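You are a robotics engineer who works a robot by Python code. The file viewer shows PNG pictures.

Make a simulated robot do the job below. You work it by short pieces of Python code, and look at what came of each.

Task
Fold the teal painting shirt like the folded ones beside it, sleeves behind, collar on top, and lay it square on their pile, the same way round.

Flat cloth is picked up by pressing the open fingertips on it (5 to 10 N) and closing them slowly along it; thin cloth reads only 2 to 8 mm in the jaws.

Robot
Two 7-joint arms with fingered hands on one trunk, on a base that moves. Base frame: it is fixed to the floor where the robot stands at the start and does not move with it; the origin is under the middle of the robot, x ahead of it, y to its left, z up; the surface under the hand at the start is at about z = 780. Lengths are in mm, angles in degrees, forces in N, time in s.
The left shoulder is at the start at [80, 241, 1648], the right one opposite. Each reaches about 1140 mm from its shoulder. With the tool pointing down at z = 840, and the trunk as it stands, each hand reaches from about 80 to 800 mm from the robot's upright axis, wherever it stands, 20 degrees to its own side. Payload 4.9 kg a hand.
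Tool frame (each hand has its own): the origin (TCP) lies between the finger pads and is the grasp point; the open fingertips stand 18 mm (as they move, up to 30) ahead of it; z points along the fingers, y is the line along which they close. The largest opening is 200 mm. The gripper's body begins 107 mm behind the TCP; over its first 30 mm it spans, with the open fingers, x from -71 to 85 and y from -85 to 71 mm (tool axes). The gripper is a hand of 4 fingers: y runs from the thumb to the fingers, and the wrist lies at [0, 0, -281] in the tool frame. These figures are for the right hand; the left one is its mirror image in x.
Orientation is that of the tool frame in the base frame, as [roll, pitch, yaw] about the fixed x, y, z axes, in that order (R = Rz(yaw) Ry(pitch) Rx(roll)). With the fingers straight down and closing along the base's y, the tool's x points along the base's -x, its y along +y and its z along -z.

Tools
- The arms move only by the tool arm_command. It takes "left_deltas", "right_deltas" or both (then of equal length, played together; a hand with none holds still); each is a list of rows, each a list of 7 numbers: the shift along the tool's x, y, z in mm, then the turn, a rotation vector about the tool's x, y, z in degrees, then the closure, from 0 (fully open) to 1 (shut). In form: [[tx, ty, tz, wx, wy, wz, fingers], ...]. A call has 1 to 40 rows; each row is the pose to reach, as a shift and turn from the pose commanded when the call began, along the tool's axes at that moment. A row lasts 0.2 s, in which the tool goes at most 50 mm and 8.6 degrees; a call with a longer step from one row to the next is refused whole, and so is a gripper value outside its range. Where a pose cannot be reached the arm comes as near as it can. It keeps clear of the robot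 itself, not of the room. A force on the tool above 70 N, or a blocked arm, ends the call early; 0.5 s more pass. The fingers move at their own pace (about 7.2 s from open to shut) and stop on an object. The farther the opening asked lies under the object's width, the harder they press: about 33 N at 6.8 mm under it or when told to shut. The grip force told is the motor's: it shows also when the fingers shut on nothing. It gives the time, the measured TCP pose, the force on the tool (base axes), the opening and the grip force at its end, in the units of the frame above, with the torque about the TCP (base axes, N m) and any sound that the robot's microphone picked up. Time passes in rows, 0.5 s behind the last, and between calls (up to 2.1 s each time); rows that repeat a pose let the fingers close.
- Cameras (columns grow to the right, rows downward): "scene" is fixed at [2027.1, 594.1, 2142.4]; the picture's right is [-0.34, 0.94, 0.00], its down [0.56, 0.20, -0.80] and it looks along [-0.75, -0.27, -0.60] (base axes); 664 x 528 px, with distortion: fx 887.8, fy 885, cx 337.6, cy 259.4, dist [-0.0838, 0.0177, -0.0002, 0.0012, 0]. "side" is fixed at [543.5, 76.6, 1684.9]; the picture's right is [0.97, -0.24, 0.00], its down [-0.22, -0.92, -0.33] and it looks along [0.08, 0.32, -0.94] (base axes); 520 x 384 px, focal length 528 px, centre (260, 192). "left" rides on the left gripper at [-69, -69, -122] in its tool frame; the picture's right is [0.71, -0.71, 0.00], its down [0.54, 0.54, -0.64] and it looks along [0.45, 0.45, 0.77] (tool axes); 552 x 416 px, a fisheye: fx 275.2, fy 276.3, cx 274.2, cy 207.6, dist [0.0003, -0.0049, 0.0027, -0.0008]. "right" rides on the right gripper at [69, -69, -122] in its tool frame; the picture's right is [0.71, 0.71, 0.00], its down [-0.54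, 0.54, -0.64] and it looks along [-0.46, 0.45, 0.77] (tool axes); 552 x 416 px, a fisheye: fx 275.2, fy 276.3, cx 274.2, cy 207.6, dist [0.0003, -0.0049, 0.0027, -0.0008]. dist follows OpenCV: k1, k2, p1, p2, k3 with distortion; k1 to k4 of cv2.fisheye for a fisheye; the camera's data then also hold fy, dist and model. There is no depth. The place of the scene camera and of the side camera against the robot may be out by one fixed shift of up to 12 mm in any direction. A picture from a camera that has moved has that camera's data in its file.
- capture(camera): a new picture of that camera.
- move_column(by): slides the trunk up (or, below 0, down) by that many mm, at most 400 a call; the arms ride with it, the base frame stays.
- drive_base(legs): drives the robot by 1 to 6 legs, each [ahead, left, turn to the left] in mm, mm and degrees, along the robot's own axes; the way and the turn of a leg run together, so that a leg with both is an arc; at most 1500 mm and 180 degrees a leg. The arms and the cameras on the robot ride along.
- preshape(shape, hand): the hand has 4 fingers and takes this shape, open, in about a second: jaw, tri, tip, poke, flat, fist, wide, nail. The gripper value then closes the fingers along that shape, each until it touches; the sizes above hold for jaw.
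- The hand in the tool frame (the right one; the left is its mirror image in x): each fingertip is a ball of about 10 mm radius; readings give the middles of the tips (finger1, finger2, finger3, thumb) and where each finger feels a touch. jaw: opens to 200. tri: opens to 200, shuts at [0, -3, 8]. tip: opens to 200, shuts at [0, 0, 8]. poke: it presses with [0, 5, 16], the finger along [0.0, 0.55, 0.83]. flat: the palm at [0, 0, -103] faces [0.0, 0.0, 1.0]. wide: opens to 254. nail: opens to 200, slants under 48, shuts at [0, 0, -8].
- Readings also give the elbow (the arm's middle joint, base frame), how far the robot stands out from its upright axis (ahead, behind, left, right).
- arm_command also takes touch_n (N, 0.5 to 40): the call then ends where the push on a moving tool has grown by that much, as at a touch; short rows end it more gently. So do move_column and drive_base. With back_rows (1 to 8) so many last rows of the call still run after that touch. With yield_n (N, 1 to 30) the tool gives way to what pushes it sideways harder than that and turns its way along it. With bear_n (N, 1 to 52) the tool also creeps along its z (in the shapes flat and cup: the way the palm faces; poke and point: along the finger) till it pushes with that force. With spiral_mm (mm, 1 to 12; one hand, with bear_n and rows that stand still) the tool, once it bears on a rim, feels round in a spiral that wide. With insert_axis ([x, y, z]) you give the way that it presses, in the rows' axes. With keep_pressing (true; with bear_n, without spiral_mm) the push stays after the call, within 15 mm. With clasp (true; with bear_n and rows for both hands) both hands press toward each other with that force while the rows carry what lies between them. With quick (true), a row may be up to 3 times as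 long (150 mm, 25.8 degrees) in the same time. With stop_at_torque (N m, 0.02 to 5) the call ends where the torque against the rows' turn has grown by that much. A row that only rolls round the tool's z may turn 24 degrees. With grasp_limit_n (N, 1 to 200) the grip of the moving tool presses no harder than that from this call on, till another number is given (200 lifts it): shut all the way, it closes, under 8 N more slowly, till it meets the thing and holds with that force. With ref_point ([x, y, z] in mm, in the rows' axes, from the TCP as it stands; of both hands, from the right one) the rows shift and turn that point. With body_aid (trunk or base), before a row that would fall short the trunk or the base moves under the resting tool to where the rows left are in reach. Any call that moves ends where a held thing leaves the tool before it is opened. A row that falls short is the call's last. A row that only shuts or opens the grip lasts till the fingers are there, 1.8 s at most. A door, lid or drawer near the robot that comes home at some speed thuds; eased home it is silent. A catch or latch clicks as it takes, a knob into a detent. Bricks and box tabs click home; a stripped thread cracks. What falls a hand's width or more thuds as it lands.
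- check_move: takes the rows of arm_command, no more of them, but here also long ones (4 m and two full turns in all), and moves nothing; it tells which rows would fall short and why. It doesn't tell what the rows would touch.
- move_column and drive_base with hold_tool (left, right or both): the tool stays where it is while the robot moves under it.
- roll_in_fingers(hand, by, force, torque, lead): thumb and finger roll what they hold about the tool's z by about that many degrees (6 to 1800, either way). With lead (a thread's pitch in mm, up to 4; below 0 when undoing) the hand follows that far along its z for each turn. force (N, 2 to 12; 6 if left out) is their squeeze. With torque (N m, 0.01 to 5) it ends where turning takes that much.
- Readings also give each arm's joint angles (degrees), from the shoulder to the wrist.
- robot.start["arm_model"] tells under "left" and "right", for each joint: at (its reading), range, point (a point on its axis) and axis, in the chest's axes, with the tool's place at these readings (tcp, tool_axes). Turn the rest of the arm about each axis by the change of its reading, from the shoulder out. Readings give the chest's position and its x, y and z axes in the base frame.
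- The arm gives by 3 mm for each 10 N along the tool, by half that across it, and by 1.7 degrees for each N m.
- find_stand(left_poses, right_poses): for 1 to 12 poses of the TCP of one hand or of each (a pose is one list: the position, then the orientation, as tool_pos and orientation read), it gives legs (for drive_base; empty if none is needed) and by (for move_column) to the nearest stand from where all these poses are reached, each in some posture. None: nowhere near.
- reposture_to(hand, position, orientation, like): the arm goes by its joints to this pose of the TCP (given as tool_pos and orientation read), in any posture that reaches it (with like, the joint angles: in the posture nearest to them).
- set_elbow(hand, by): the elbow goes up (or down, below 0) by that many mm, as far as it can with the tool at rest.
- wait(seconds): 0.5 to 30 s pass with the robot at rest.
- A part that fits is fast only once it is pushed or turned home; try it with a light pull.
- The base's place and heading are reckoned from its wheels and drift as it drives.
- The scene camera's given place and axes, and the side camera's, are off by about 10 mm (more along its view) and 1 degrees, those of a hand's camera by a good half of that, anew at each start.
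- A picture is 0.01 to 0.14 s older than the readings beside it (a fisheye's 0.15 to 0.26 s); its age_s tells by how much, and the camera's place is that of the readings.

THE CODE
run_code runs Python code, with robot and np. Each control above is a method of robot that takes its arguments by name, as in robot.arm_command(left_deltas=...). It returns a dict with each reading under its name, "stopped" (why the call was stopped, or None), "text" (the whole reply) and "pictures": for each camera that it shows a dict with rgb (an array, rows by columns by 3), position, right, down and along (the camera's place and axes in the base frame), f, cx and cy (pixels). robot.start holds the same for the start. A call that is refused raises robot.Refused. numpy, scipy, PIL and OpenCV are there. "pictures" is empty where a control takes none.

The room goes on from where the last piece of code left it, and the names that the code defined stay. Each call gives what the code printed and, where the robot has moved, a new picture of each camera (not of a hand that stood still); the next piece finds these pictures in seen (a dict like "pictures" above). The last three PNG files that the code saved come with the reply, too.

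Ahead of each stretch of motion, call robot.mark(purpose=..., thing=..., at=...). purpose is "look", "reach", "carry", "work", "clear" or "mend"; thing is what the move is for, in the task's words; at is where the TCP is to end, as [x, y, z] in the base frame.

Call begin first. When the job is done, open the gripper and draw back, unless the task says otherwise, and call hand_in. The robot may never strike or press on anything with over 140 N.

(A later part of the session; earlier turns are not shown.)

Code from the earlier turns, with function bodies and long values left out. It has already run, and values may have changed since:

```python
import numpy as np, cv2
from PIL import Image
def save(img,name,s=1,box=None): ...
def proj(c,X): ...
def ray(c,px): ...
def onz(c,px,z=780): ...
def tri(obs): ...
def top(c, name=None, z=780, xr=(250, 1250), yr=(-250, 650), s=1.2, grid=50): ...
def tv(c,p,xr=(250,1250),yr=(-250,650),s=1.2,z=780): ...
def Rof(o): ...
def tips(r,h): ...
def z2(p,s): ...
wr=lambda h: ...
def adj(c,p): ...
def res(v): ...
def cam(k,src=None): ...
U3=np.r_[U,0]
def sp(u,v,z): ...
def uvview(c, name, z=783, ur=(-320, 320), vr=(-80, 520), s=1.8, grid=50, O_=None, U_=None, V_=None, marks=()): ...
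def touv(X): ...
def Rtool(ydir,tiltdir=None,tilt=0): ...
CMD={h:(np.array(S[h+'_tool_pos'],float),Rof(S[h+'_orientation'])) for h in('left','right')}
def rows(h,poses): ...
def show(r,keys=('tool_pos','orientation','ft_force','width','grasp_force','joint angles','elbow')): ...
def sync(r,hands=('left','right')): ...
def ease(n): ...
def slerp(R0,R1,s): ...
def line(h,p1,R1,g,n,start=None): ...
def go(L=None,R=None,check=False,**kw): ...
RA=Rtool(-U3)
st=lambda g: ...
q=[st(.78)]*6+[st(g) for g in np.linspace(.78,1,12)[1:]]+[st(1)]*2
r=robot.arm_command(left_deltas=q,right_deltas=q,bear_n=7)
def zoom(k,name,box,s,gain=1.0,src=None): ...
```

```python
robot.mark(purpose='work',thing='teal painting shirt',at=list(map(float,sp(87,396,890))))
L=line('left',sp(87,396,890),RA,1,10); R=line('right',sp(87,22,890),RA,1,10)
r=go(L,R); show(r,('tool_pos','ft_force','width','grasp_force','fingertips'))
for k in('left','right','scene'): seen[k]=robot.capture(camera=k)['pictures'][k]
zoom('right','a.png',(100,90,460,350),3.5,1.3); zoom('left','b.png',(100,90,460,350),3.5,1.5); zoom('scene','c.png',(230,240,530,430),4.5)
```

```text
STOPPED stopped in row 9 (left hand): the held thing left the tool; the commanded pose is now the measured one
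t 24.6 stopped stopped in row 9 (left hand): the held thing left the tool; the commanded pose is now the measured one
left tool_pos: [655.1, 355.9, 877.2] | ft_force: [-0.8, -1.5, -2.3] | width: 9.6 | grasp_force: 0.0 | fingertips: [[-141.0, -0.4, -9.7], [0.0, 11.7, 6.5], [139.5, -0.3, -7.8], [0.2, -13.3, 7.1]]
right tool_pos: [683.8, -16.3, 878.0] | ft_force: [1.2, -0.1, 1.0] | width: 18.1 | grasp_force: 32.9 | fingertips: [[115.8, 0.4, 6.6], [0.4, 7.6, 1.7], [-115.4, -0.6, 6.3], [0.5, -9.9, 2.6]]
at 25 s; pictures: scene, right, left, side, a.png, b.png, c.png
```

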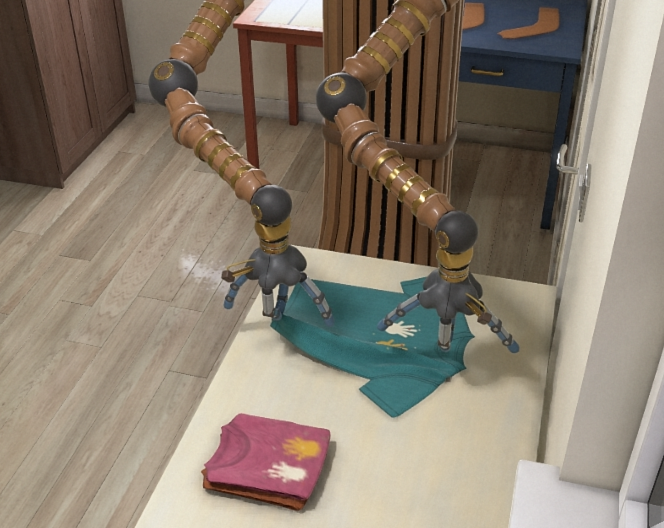

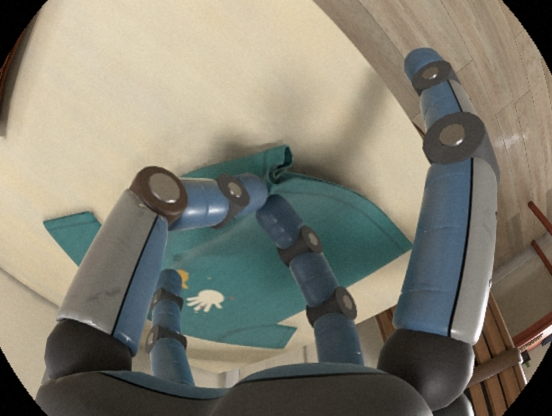

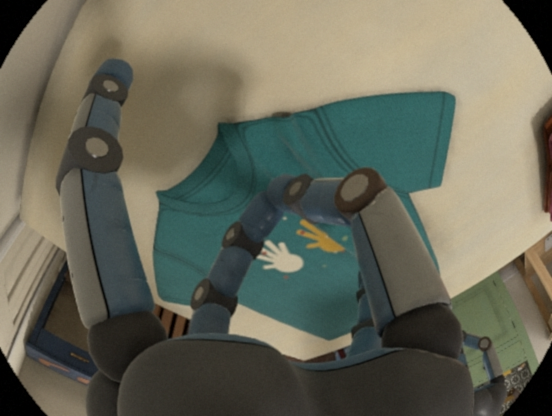

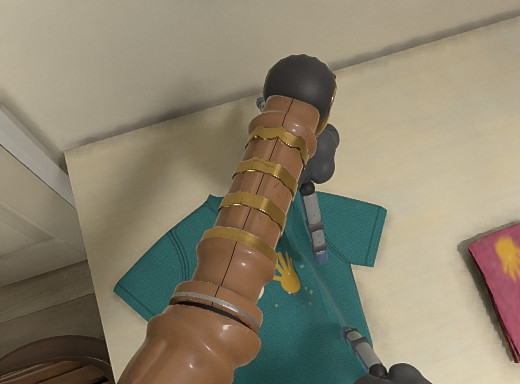

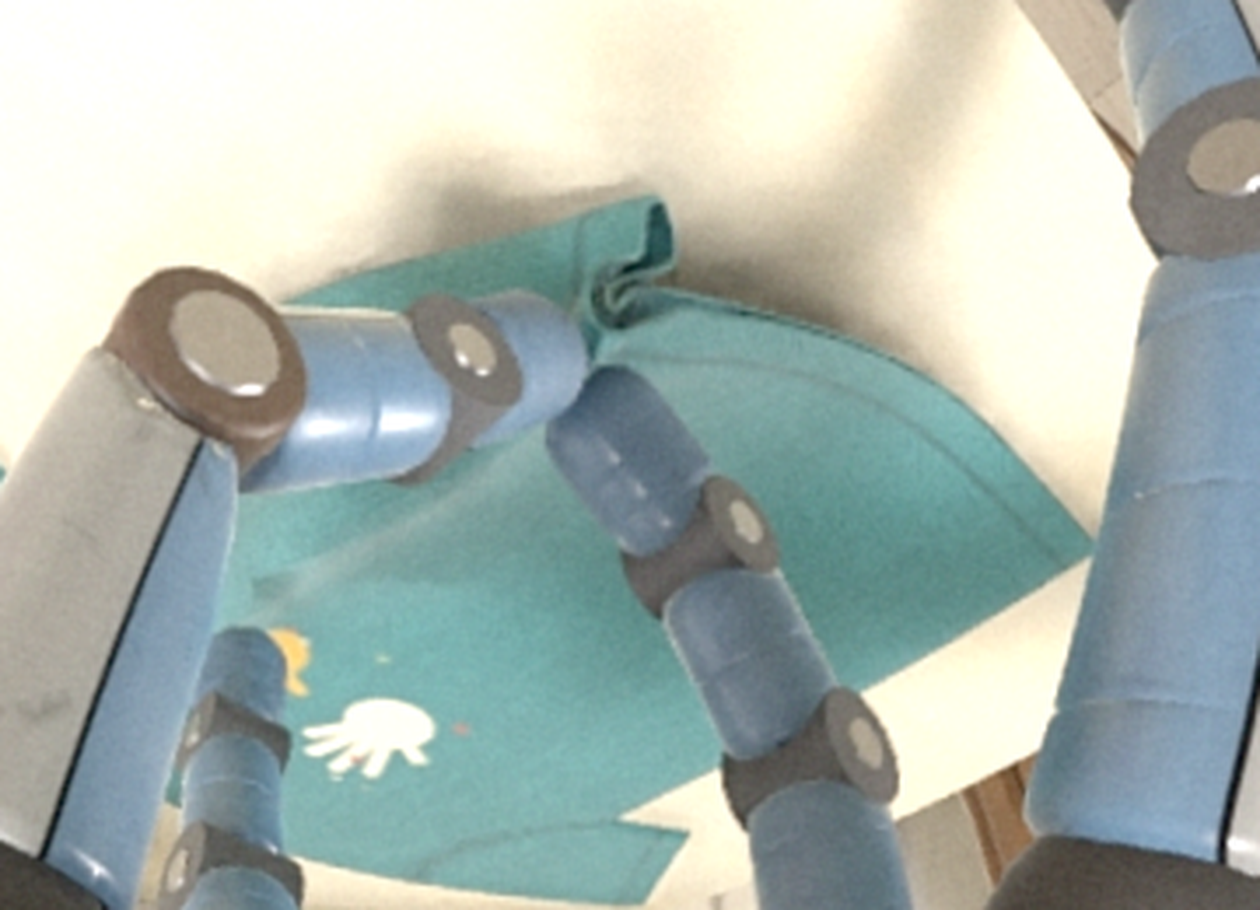

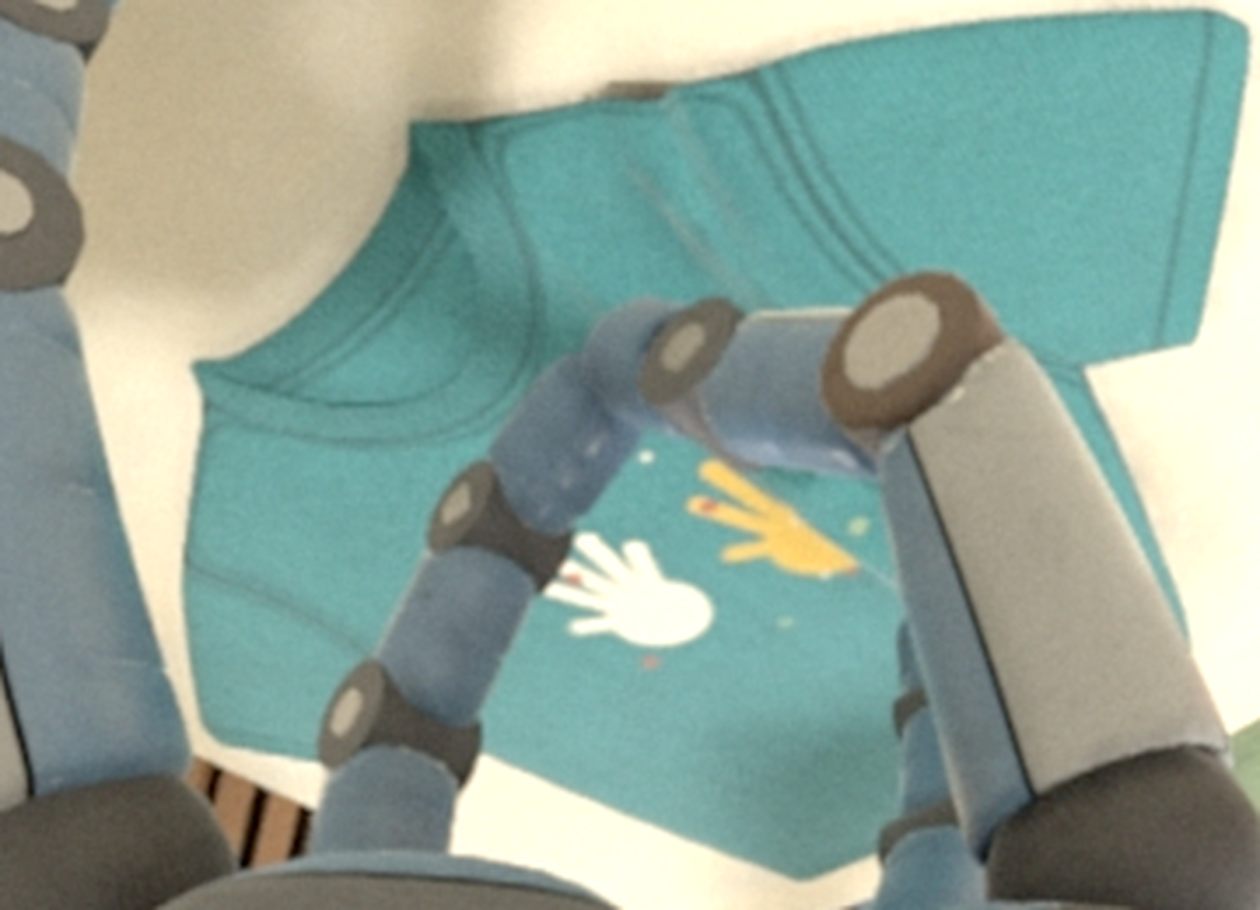

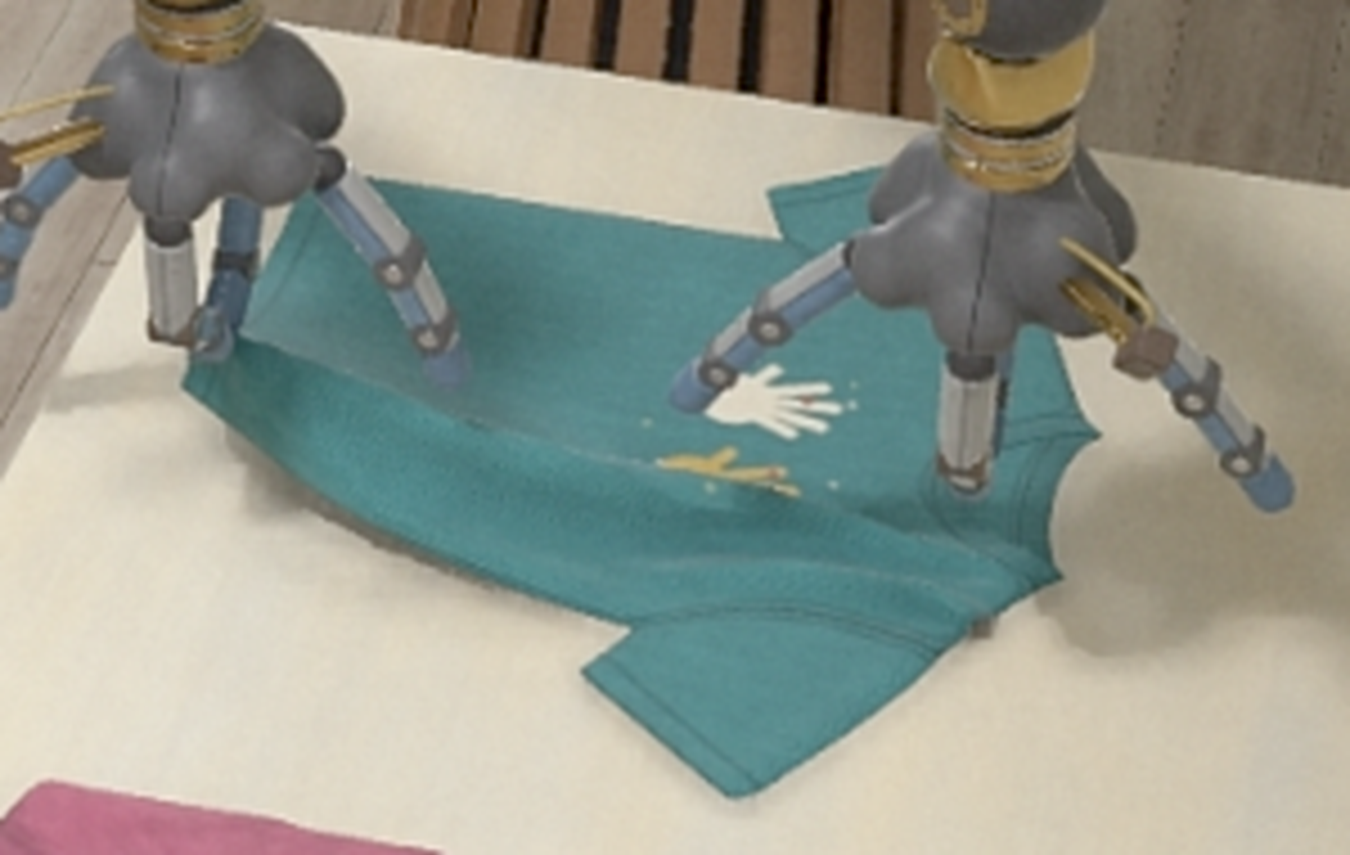

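```python
sync(r)
for k in('left','right','scene','side'):
    c=robot.capture(camera=k); seen[k]=c['pictures'][k]
print(c['text'])
uvview(cam('left'),'a.png',ur=(-120,280),vr=(200,520),s=3)
zoom('left','b.png',(100,90,460,350),3.5,1.5)
uvview(cam('scene'),'c.png')
```

```text
taken
at 25 s; pictures: a.png, b.png, c.png
```

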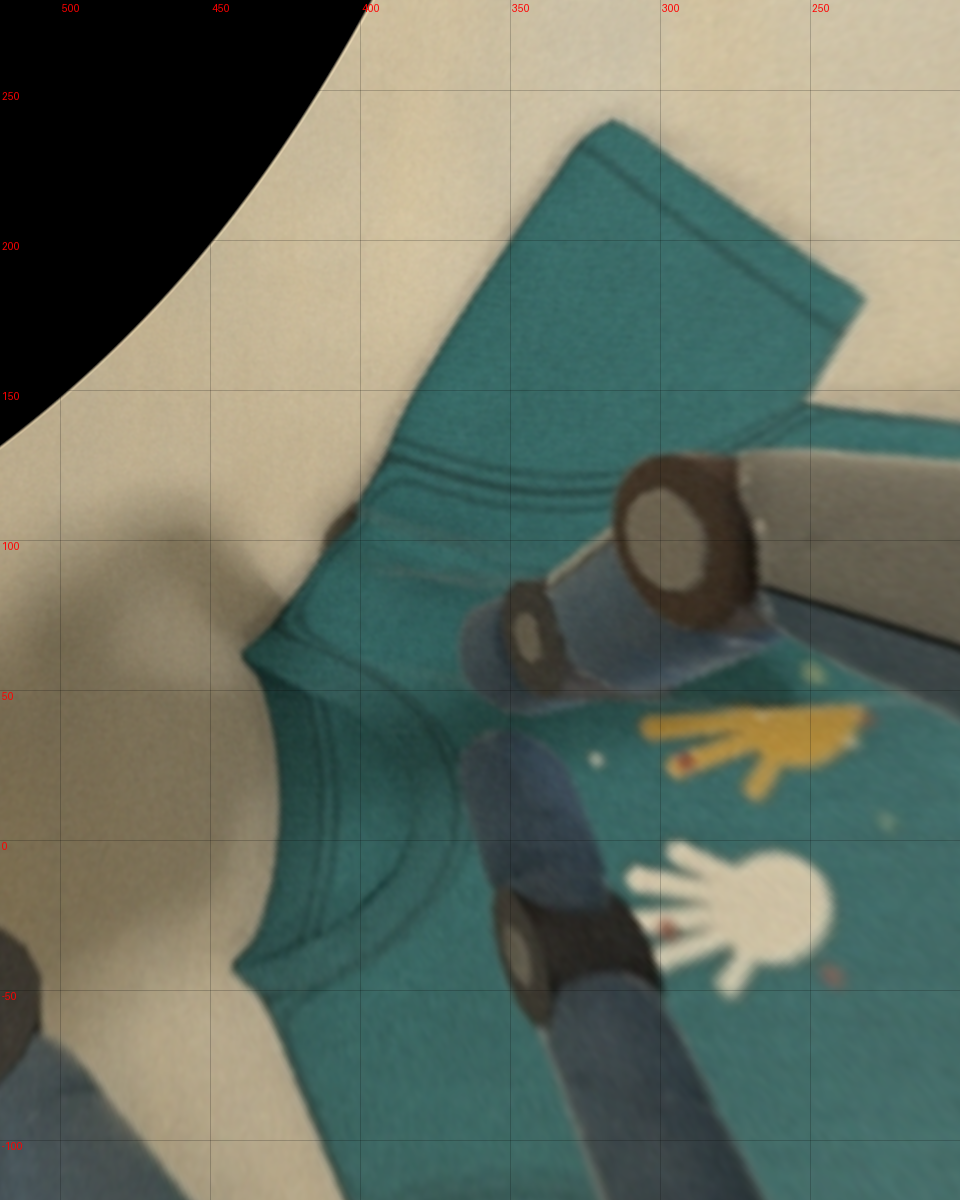

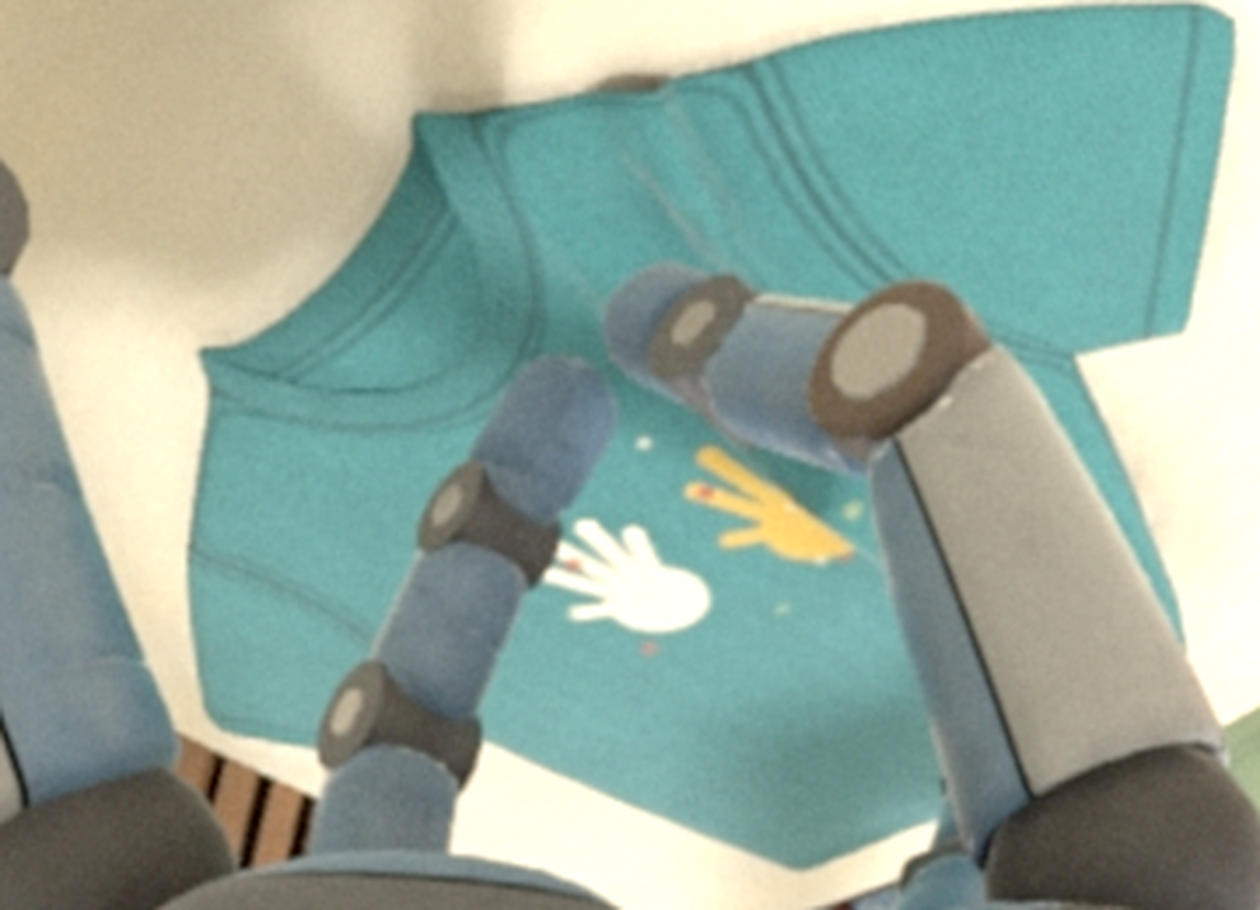

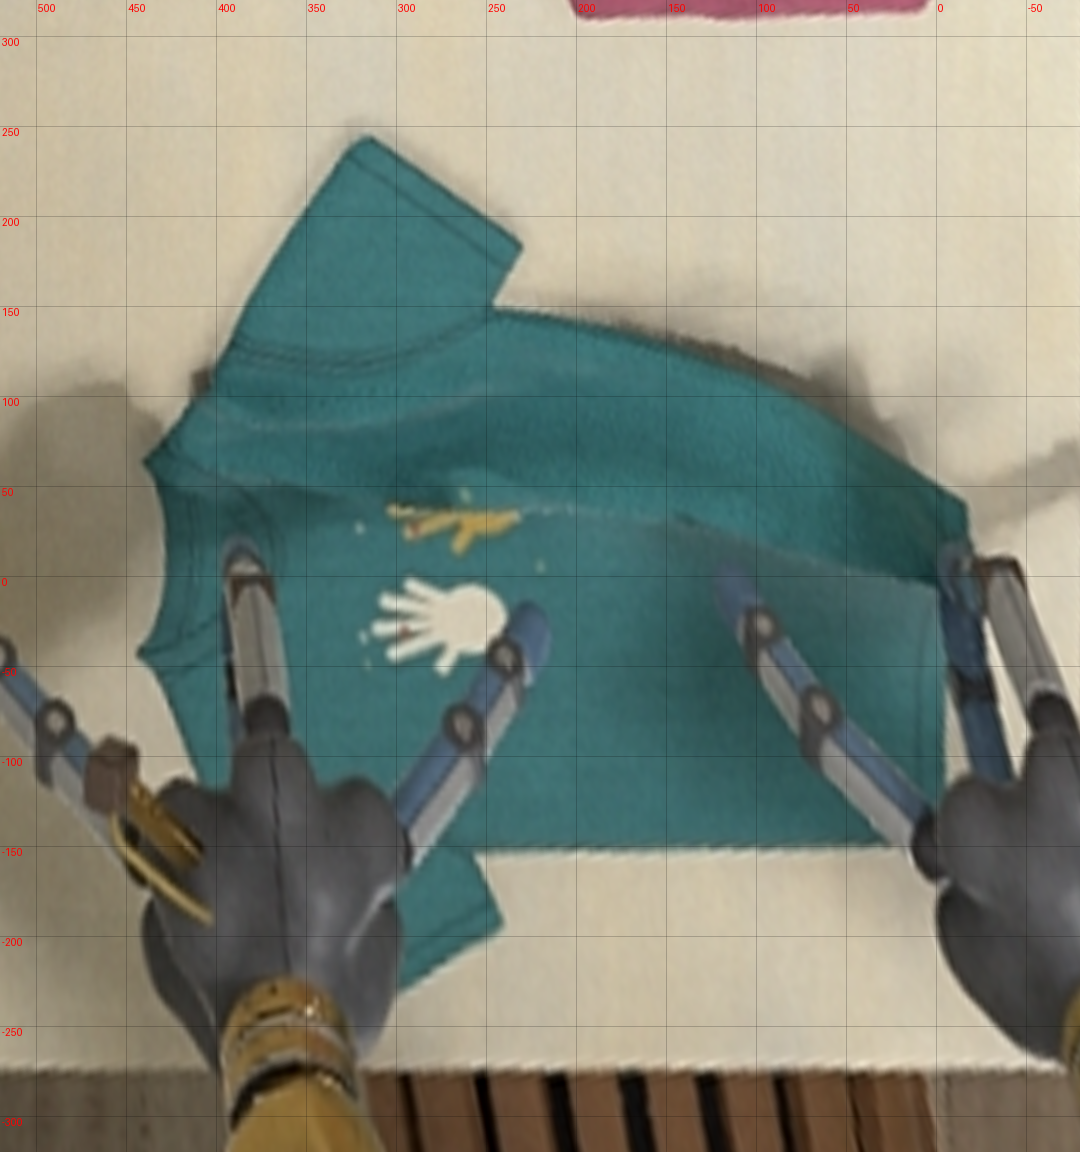

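```python
robot.mark(purpose='mend',thing='teal painting shirt',at=list(map(float,sp(88,372,800))))
g0=1-76/200
L=line('left',sp(88,372,804),RA,g0,12)
r=go(L,None); show(r,('tool_pos','ft_force','width','grasp_force','fingertips'))
shots=[]
def snap(k):
    c=robot.capture(camera=k)['pictures'][k]; seen[k]=c; return c
def mosaic(ims,name,box,s,gain=1.4,cols=2):
    T=[]
    for im in ims:
        im=255*(np.clip(np.asarray(im).astype(float)*gain/255,0,1))**0.75
        I=Image.fromarray(im.astype(np.uint8)).crop(box); T.append(I.resize((int(I.width*s),int(I.height*s)),Image.LANCZOS))
    w,h=T[0].size; M=Image.new('RGB',(w*cols,h*((len(T)+cols-1)//cols)))
    for i,t in enumerate(T): M.paste(t,((i%cols)*w,(i//cols)*h))
    M.save(name)
def pr(r,h): print(r['t'],r['stopped'],*[f"{k}={r.get(h+'_'+k)}" for k in('tool_pos','ft_force','width','grasp_force','fingertips','touch')])
r=robot.arm_command(left_deltas=[st(g0)]*7,bear_n=9); pr(r,'left'); shots.append(snap('left')['rgb'])
if r['left_ft_force'][2]>4:
    for w in (54,34,16):
        r=robot.arm_command(left_deltas=[st(1-w/200)],bear_n=9); pr(r,'left'); shots.append(snap('left')['rgb'])
sync(r,('left',))
mosaic(shots,'a.png',(150,110,390,290),3,1.6)
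```

```text
t 28.5 stopped None
left tool_pos: [657.4, 333.5, 805.0] | ft_force: [1.6, -0.8, 0.5] | width: 76.1 | grasp_force: 0.1 | fingertips: [[-145.8, -0.5, -12.8], [0.2, 46.5, 8.4], [146.4, 0.0, -12.5], [-0.2, -48.4, 8.7]]
right tool_pos: [684.0, -16.1, 877.3] | ft_force: [0.7, -0.2, 1.2] | width: 18.1 | grasp_force: 33.0 | fingertips: [[115.8, 0.4, 6.6], [0.4, 7.6, 1.7], [-115.4, -0.6, 6.3], [0.5, -9.9, 2.6]]
30.1 None tool_pos=[657.7, 333.3, 800.4] ft_force=[0.4, -0.5, 9.8] width=75.5 grasp_force=0.0 fingertips=[[-145.8, -0.5, -12.8], [-1.0, 48.3, 7.8], [146.4, 0.0, -12.5], [0.5, -47.1, 7.4]] touch=None
32.0 None tool_pos=[659.0, 333.2, 796.2] ft_force=[-0.3, 1.7, 19.6] width=15.7 grasp_force=1.4 fingertips=[[-127.0, -0.6, 0.7], [-1.0, 11.0, 3.5], [127.9, 0.4, 1.8], [-0.3, -9.3, 4.4]] touch=None
33.4 None tool_pos=[659.0, 333.0, 797.2] ft_force=[-0.3, 2.1, 5.0] width=36.6 grasp_force=21.0 fingertips=[[-143.3, 0.3, -11.0], [-0.4, 20.2, 4.0], [142.2, 0.4, -10.0], [-0.1, -21.7, 5.0]] touch=None
34.5 None tool_pos=[657.8, 333.3, 796.1] ft_force=[-1.8, -2.0, 16.0] width=16.3 grasp_force=8.1 fingertips=[[-118.4, 0.1, 6.7], [-0.3, 7.2, 1.4], [122.0, 0.5, 4.6], [0.3, -10.9, 3.8]] touch=None
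at 35 s; pictures: scene, left, side, a.png
```

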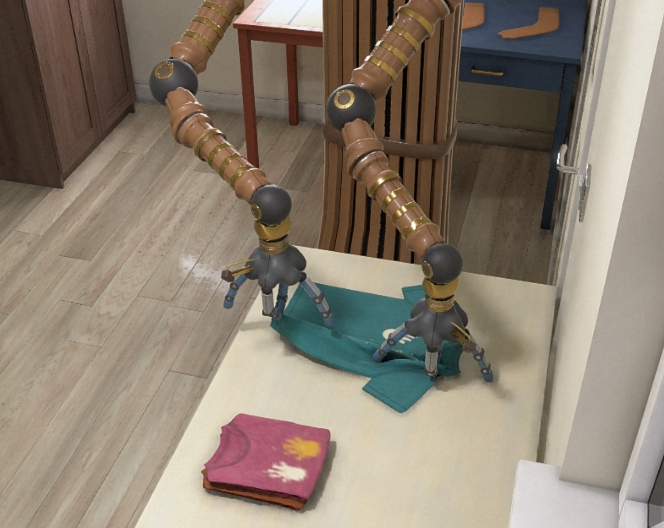

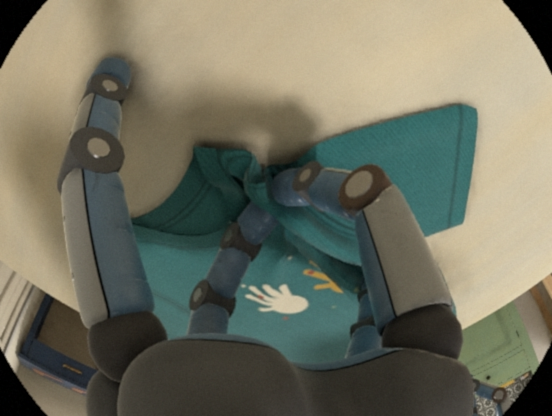

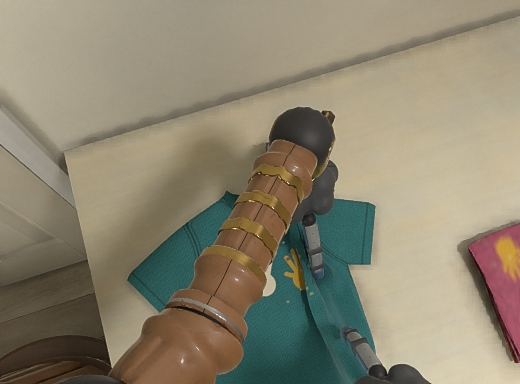

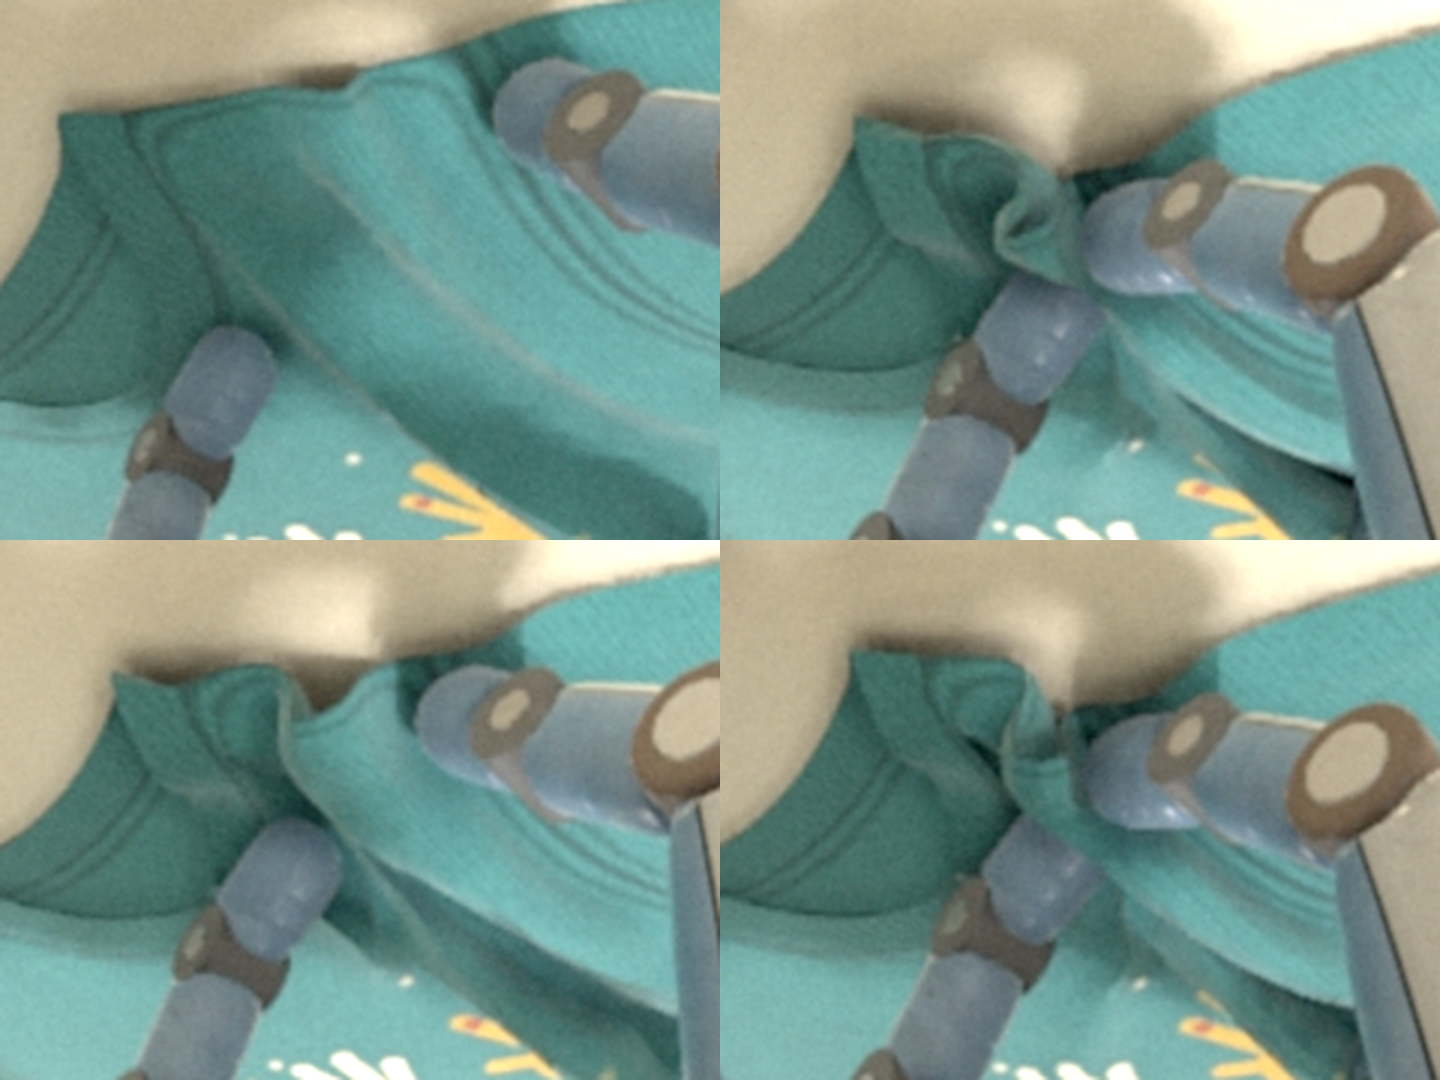

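```python
r=robot.arm_command(left_deltas=[st(1)]); pr(r,'left'); sync(r,('left',)); shots=[snap('left')['rgb']]
robot.mark(purpose='work',thing='teal painting shirt',at=list(map(float,sp(87,380,878))))
print(touv(CMD['right'][0]))
L=line('left',sp(87,380,878),RA,1,10)
r=go(L,None); pr(r,'left'); pr(r,'right'); shots.append(snap('left')['rgb']); snap('scene')
mosaic(shots,'a.png',(150,110,390,290),3,1.6); zoom('scene','c.png',(230,240,530,430),4.5)
```

```text
36.4 None tool_pos=[658.8, 333.5, 795.7] ft_force=[0.7, -1.1, 13.8] width=16.8 grasp_force=33.3 fingertips=[[-126.6, 0.4, 1.4], [-0.8, 9.7, 3.5], [128.7, -0.3, -0.1], [0.1, -9.0, 3.7]] touch=None
[ 86.5  21.7 878. ]
38.8 None tool_pos=[655.7, 341.4, 872.4] ft_force=[1.1, -0.6, -2.7] width=16.6 grasp_force=32.7 fingertips=[[-115.6, 0.0, 6.1], [1.0, 9.7, 4.9], [115.2, -0.3, 6.3], [0.0, -10.5, 4.1]] touch=None
38.8 None tool_pos=[684.1, -16.3, 878.1] ft_force=[0.1, 0.8, 0.8] width=18.1 grasp_force=32.8 fingertips=[[115.8, 0.4, 6.6], [0.4, 7.6, 1.7], [-115.4, -0.6, 6.3], [0.5, -9.9, 2.6]] touch=None
at 39 s; pictures: scene, left, side, a.png, c.png
```

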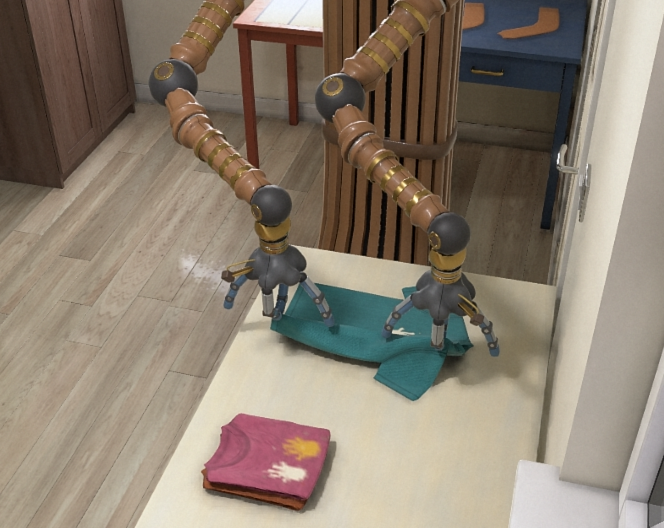

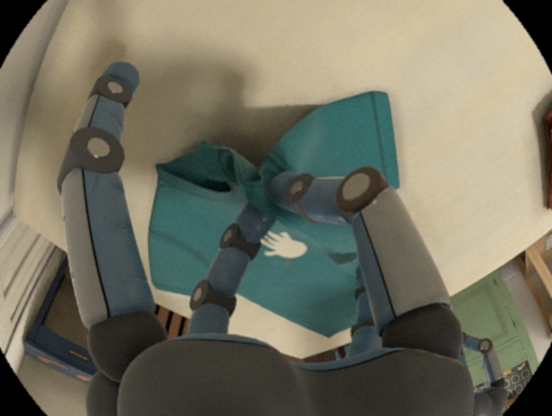

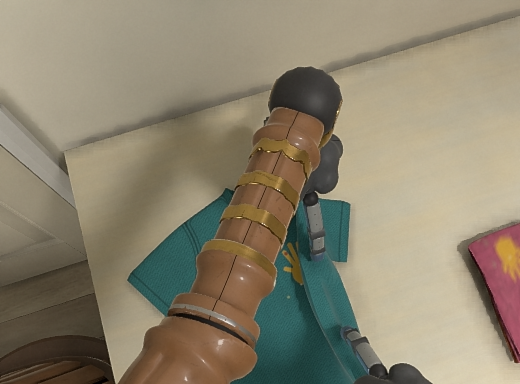

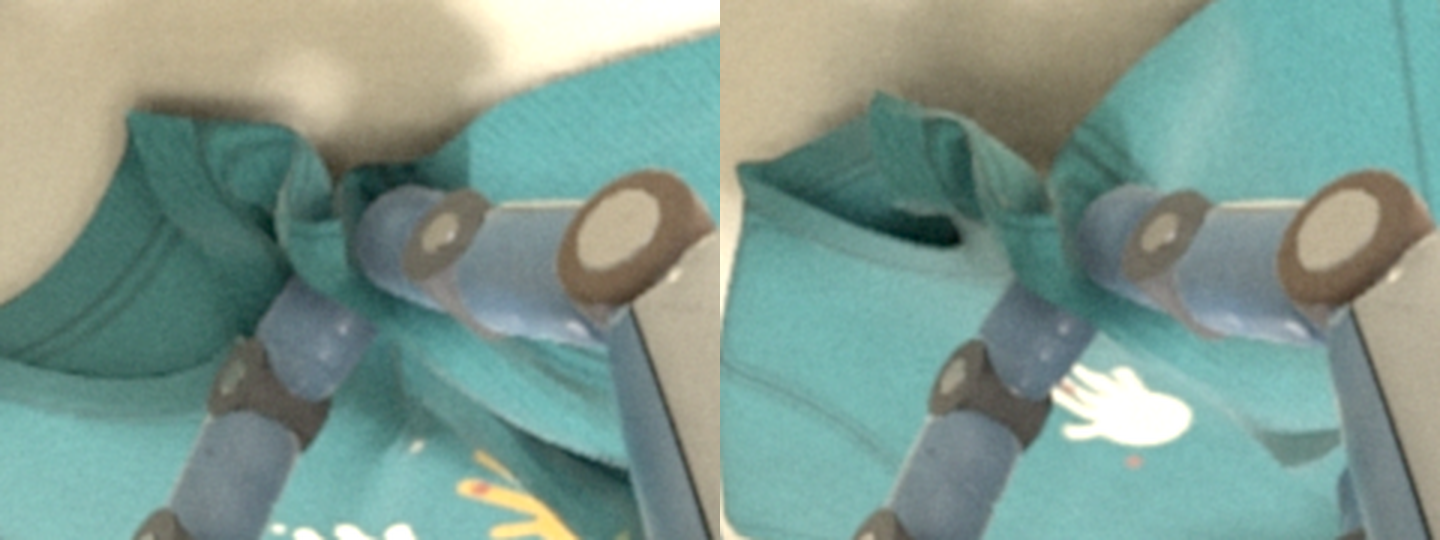

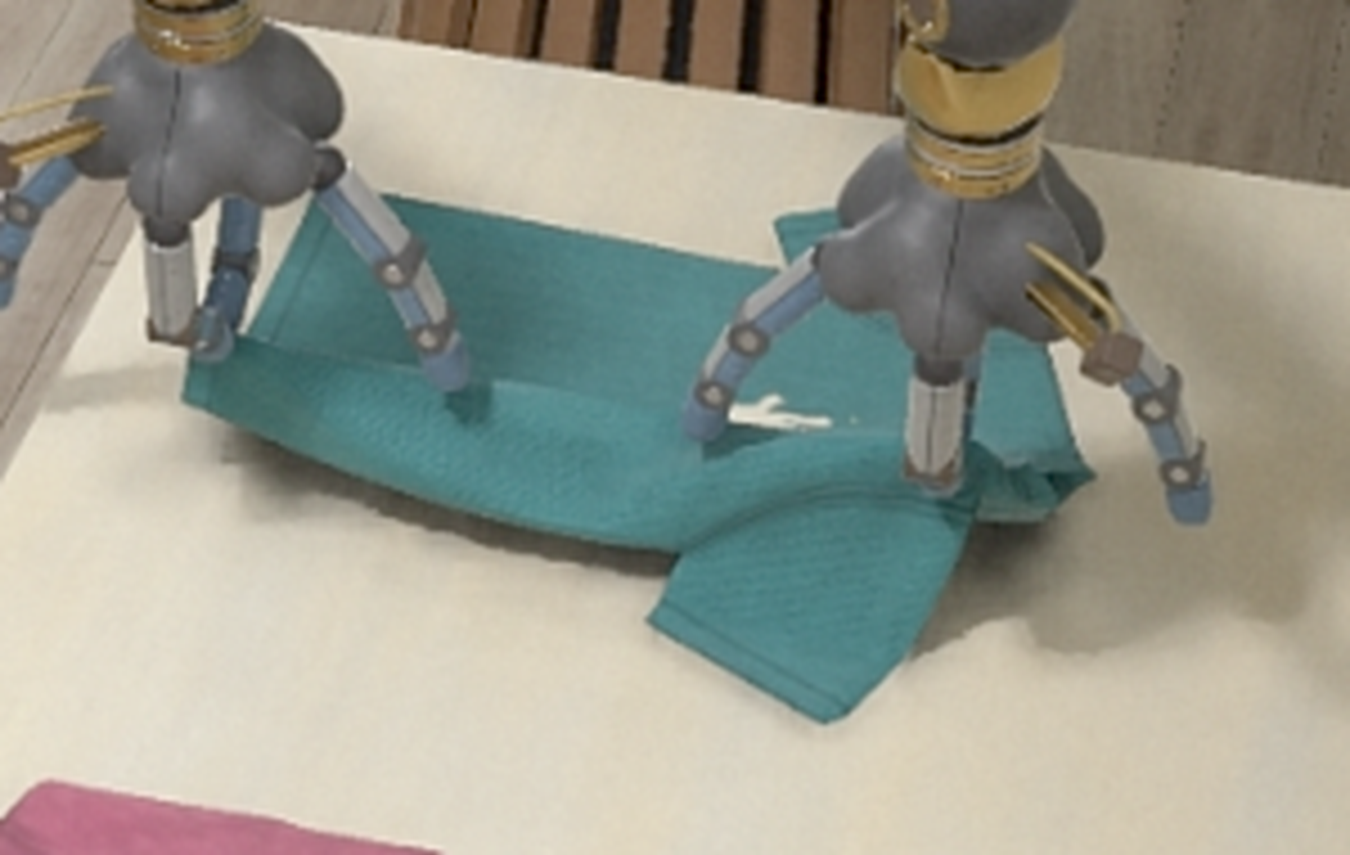

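```python
sync(r)
def bez(Pts,n,prof=None):
    Pts=[np.asarray(p,float) for p in Pts]; ts=np.linspace(0,1,400); C=[]
    for t in ts:
        Q=Pts
        while len(Q)>1: Q=[(1-t)*a+t*b for a,b in zip(Q[:-1],Q[1:])]
        C.append(Q[0])
    C=np.array(C); d=np.r_[0,np.cumsum(np.linalg.norm(np.diff(C,axis=0),axis=1))]; d/=d[-1]
    s=ease(n) if prof is None else prof
    return [np.array([np.interp(x,d,C[:,i]) for i in range(3)]) for x in s]
def trap(n,a=.2,b=.2):
    t=(np.arange(n)+.5)/n; v=np.minimum(1,np.minimum(t/a if a else 9,(1-t)/b if b else 9)); return np.cumsum(v)/v.sum()
robot.mark(purpose='work',thing='teal painting shirt',at=list(map(float,sp(250,381,1140))))
n=20;pf=trap(n,.25,.3)
L=[(p,RA,1) for p in bez([CMD['left'][0],sp(105,381,1085),sp(250,381,1138)],n,pf)]
R=[(p,RA,1) for p in bez([CMD['right'][0],sp(105,22,1095),sp(250,22,1150)],n,pf)]
t=go(L,R,check=True)
if t.startswith('every'):
    r=go(L,R); show(r)
    for k in('left','right','scene'): snap(k)
    zoom('scene','c.png',(200,180,560,440),3.6)
```

```text
every row is in reach
left fingertips at the last pose, as now bent (base frame): [[810.0, 469.0, 1132.0], [809.0, 352.0, 1134.0], [828.0, 240.0, 1132.0], [829.0, 355.0, 1134.0]]
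right fingertips at the last pose, as now bent (base frame): [[855.0, -119.0, 1144.0], [838.0, -4.0, 1148.0], [837.0, 112.0, 1144.0], [856.0, -3.0, 1147.0]]
t 43.3 stopped None
left tool_pos: [819.4, 354.3, 1137.3] | orientation: [179.9, 0.0, -85.6] | ft_force: [-1.7, -1.5, -2.1] | width: 16.5 | grasp_force: 32.8 | joint angles: [-25.8, 78.1, 84.4, 72.1, -76.7, -91.3, 138.8] | elbow: [493.0, 87.0, 1422.0]
right tool_pos: [847.0, -3.5, 1150.5] | orientation: [-179.8, 0.0, -85.7] | ft_force: [-0.5, -0.2, 2.1] | width: 18.1 | grasp_force: 32.9 | joint angles: [9.4, 79.0, -80.0, 56.6, 75.0, -91.7, -138.4] | elbow: [521.0, -273.0, 1432.0]
at 43 s; pictures: scene, right, left, side, c.png
```

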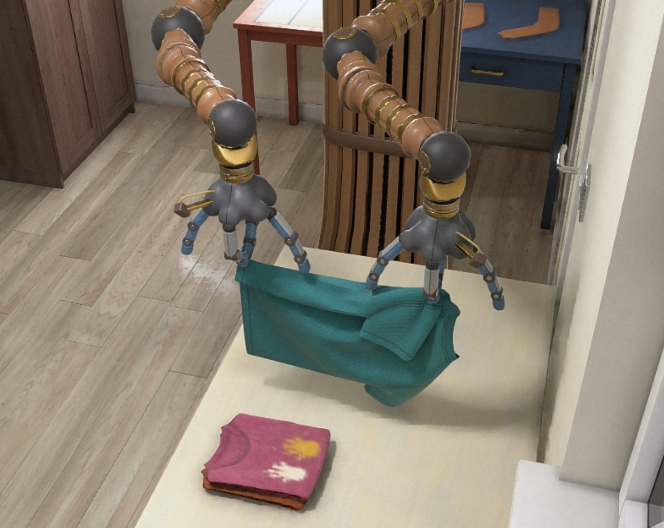

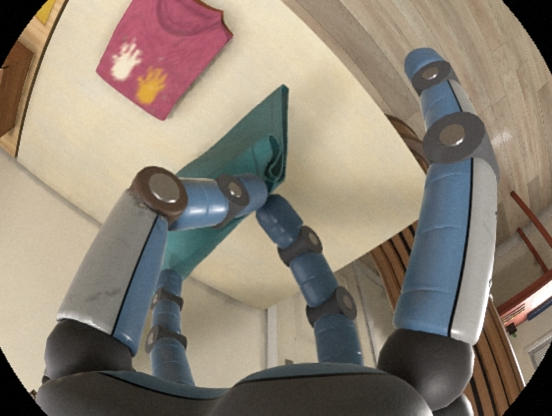

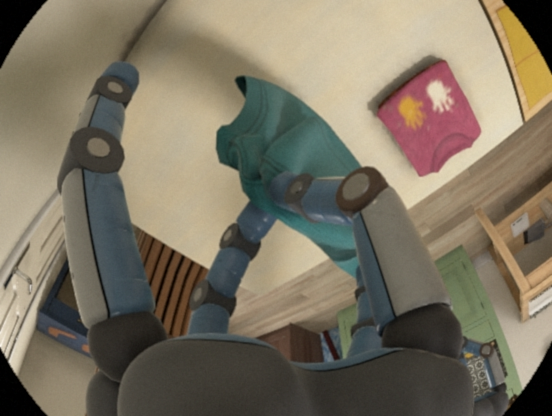

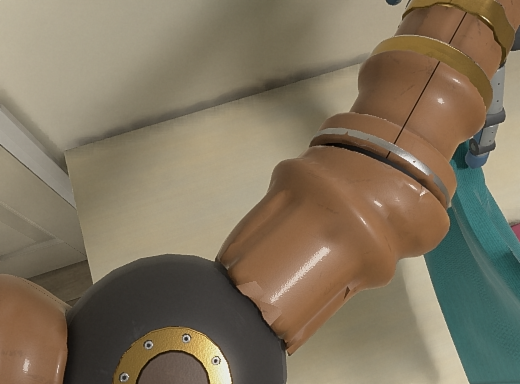

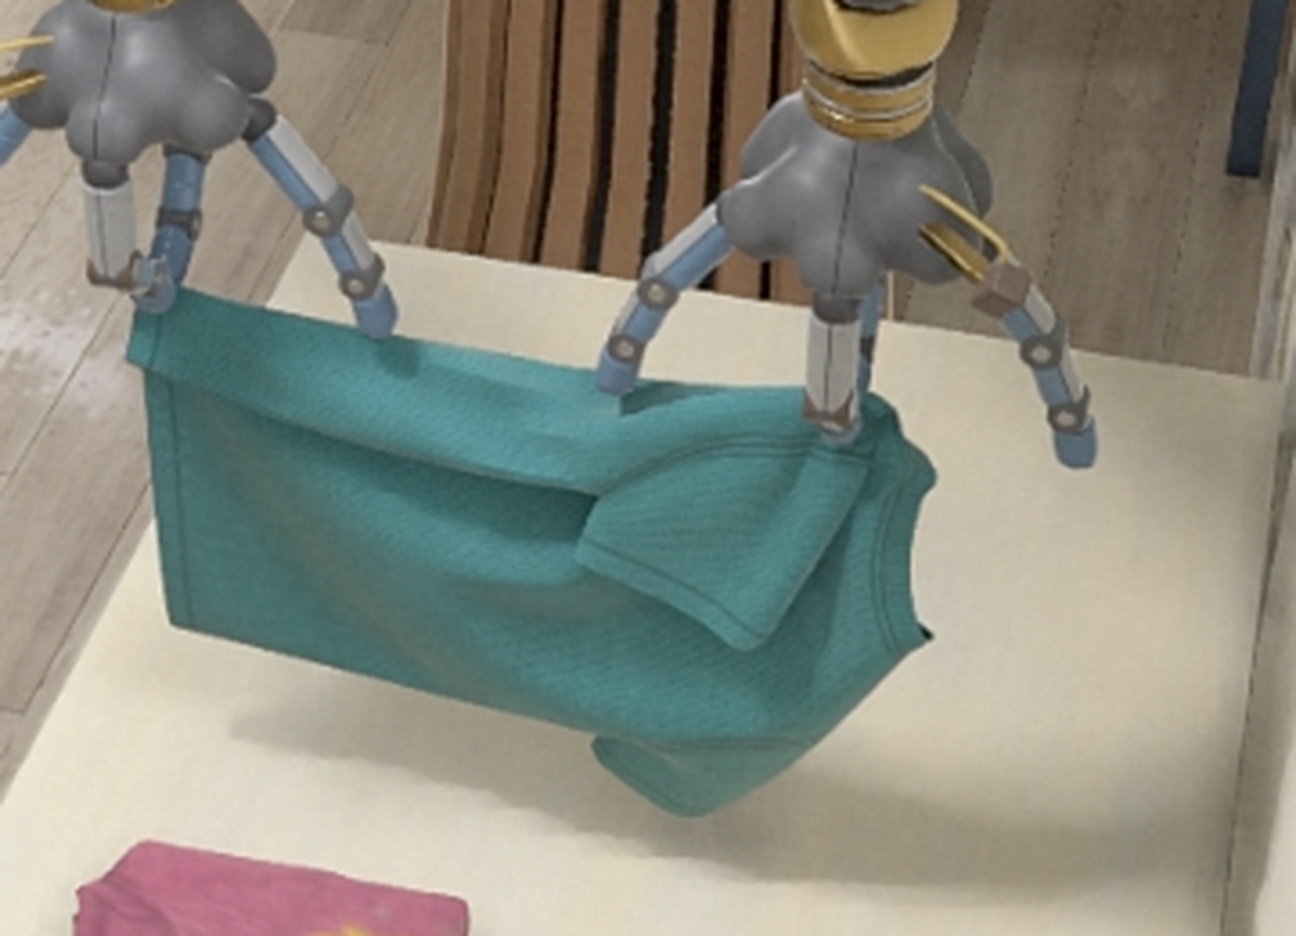

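```python
cs=cam('scene'); o,d=ray(cs,(392,406))
for u in(220,250): 
    X=o+d*((sp(u,0,0)-o)@U3)/(d@U3); print(touv(X))
robot.mark(purpose='work',thing='teal painting shirt',at=list(map(float,sp(-105,381,812))))
n=26;pf=trap(n,.15,.25); RT=Rtool(-U3,U3,30)
PL=bez([CMD['left'][0],sp(190,381,1108),sp(20,381,905),sp(-60,381,822),sp(-105,381,813)],n,pf)
PR=bez([CMD['right'][0],sp(188,22,1120),sp(12,22,912),sp(-72,22,823),sp(-118,22,813)],n,pf)
L=[(p,slerp(RA,RT,s),1) for p,s in zip(PL,pf)]; R=[(p,slerp(RA,RT,s),1) for p,s in zip(PR,pf)]
print(np.array([touv(p) for p in PR])[:,[0,2]].T)
t=go(L,R,check=True)
if t.startswith('every'):
    r=go(L,R); show(r)
    for k in('left','right','scene'): snap(k)
    uvview(cam('scene'),'a.png',z=785); zoom('scene','c.png',(230,220,530,430),4.5)
```

```text
[220.  310.3 788.9]
[250.  315.8 821.5]
[[ 247.3  239.3  226.9  210.2  192.4  174.9  157.8  140.8  124.   107.3   90.7   74.1   57.5   40.9   24.3    7.5   -9.4  -26.5  -44.   -61.9  -77.7  -91.3
  -102.5 -110.9 -116.2 -118. ]
 [1148.6 1143.8 1134.7 1120.9 1104.7 1088.1 1071.2 1054.  1036.8 1019.4 1002.   984.5  967.   949.6  932.2  914.9  897.7  880.8  864.2  848.1  835.2  825.5
   818.9  815.1  813.4  813. ]]
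every row is in reach
left fingertips at the last pose, as now bent (base frame): [[460.0, 442.0, 807.0], [459.0, 325.0, 804.0], [478.0, 212.0, 807.0], [476.0, 328.0, 814.0]]
right fingertips at the last pose, as now bent (base frame): [[492.0, -147.0, 807.0], [474.0, -32.0, 807.0], [474.0, 85.0, 807.0], [490.0, -30.0, 815.0]]
t 49.6 stopped None
left tool_pos: [465.5, 325.8, 812.5] | orientation: [-149.8, 0.1, -85.7] | ft_force: [0.8, -0.2, -2.0] | width: 16.2 | grasp_force: 32.7 | joint angles: [-68.8, 51.7, 143.9, 117.2, 2.8, -67.7, 95.5] | elbow: [222.0, -58.0, 1206.0]
right tool_pos: [480.2, -31.5, 812.2] | orientation: [-150.1, 0.1, -85.7] | ft_force: [1.2, -0.6, 1.6] | width: 18.1 | grasp_force: 33.0 | joint angles: [42.8, 48.5, -133.3, 110.7, 3.3, -76.8, -84.1] | elbow: [332.0, -434.0, 1192.0]
at 50 s; pictures: scene, right, left, side, a.png, c.png
```

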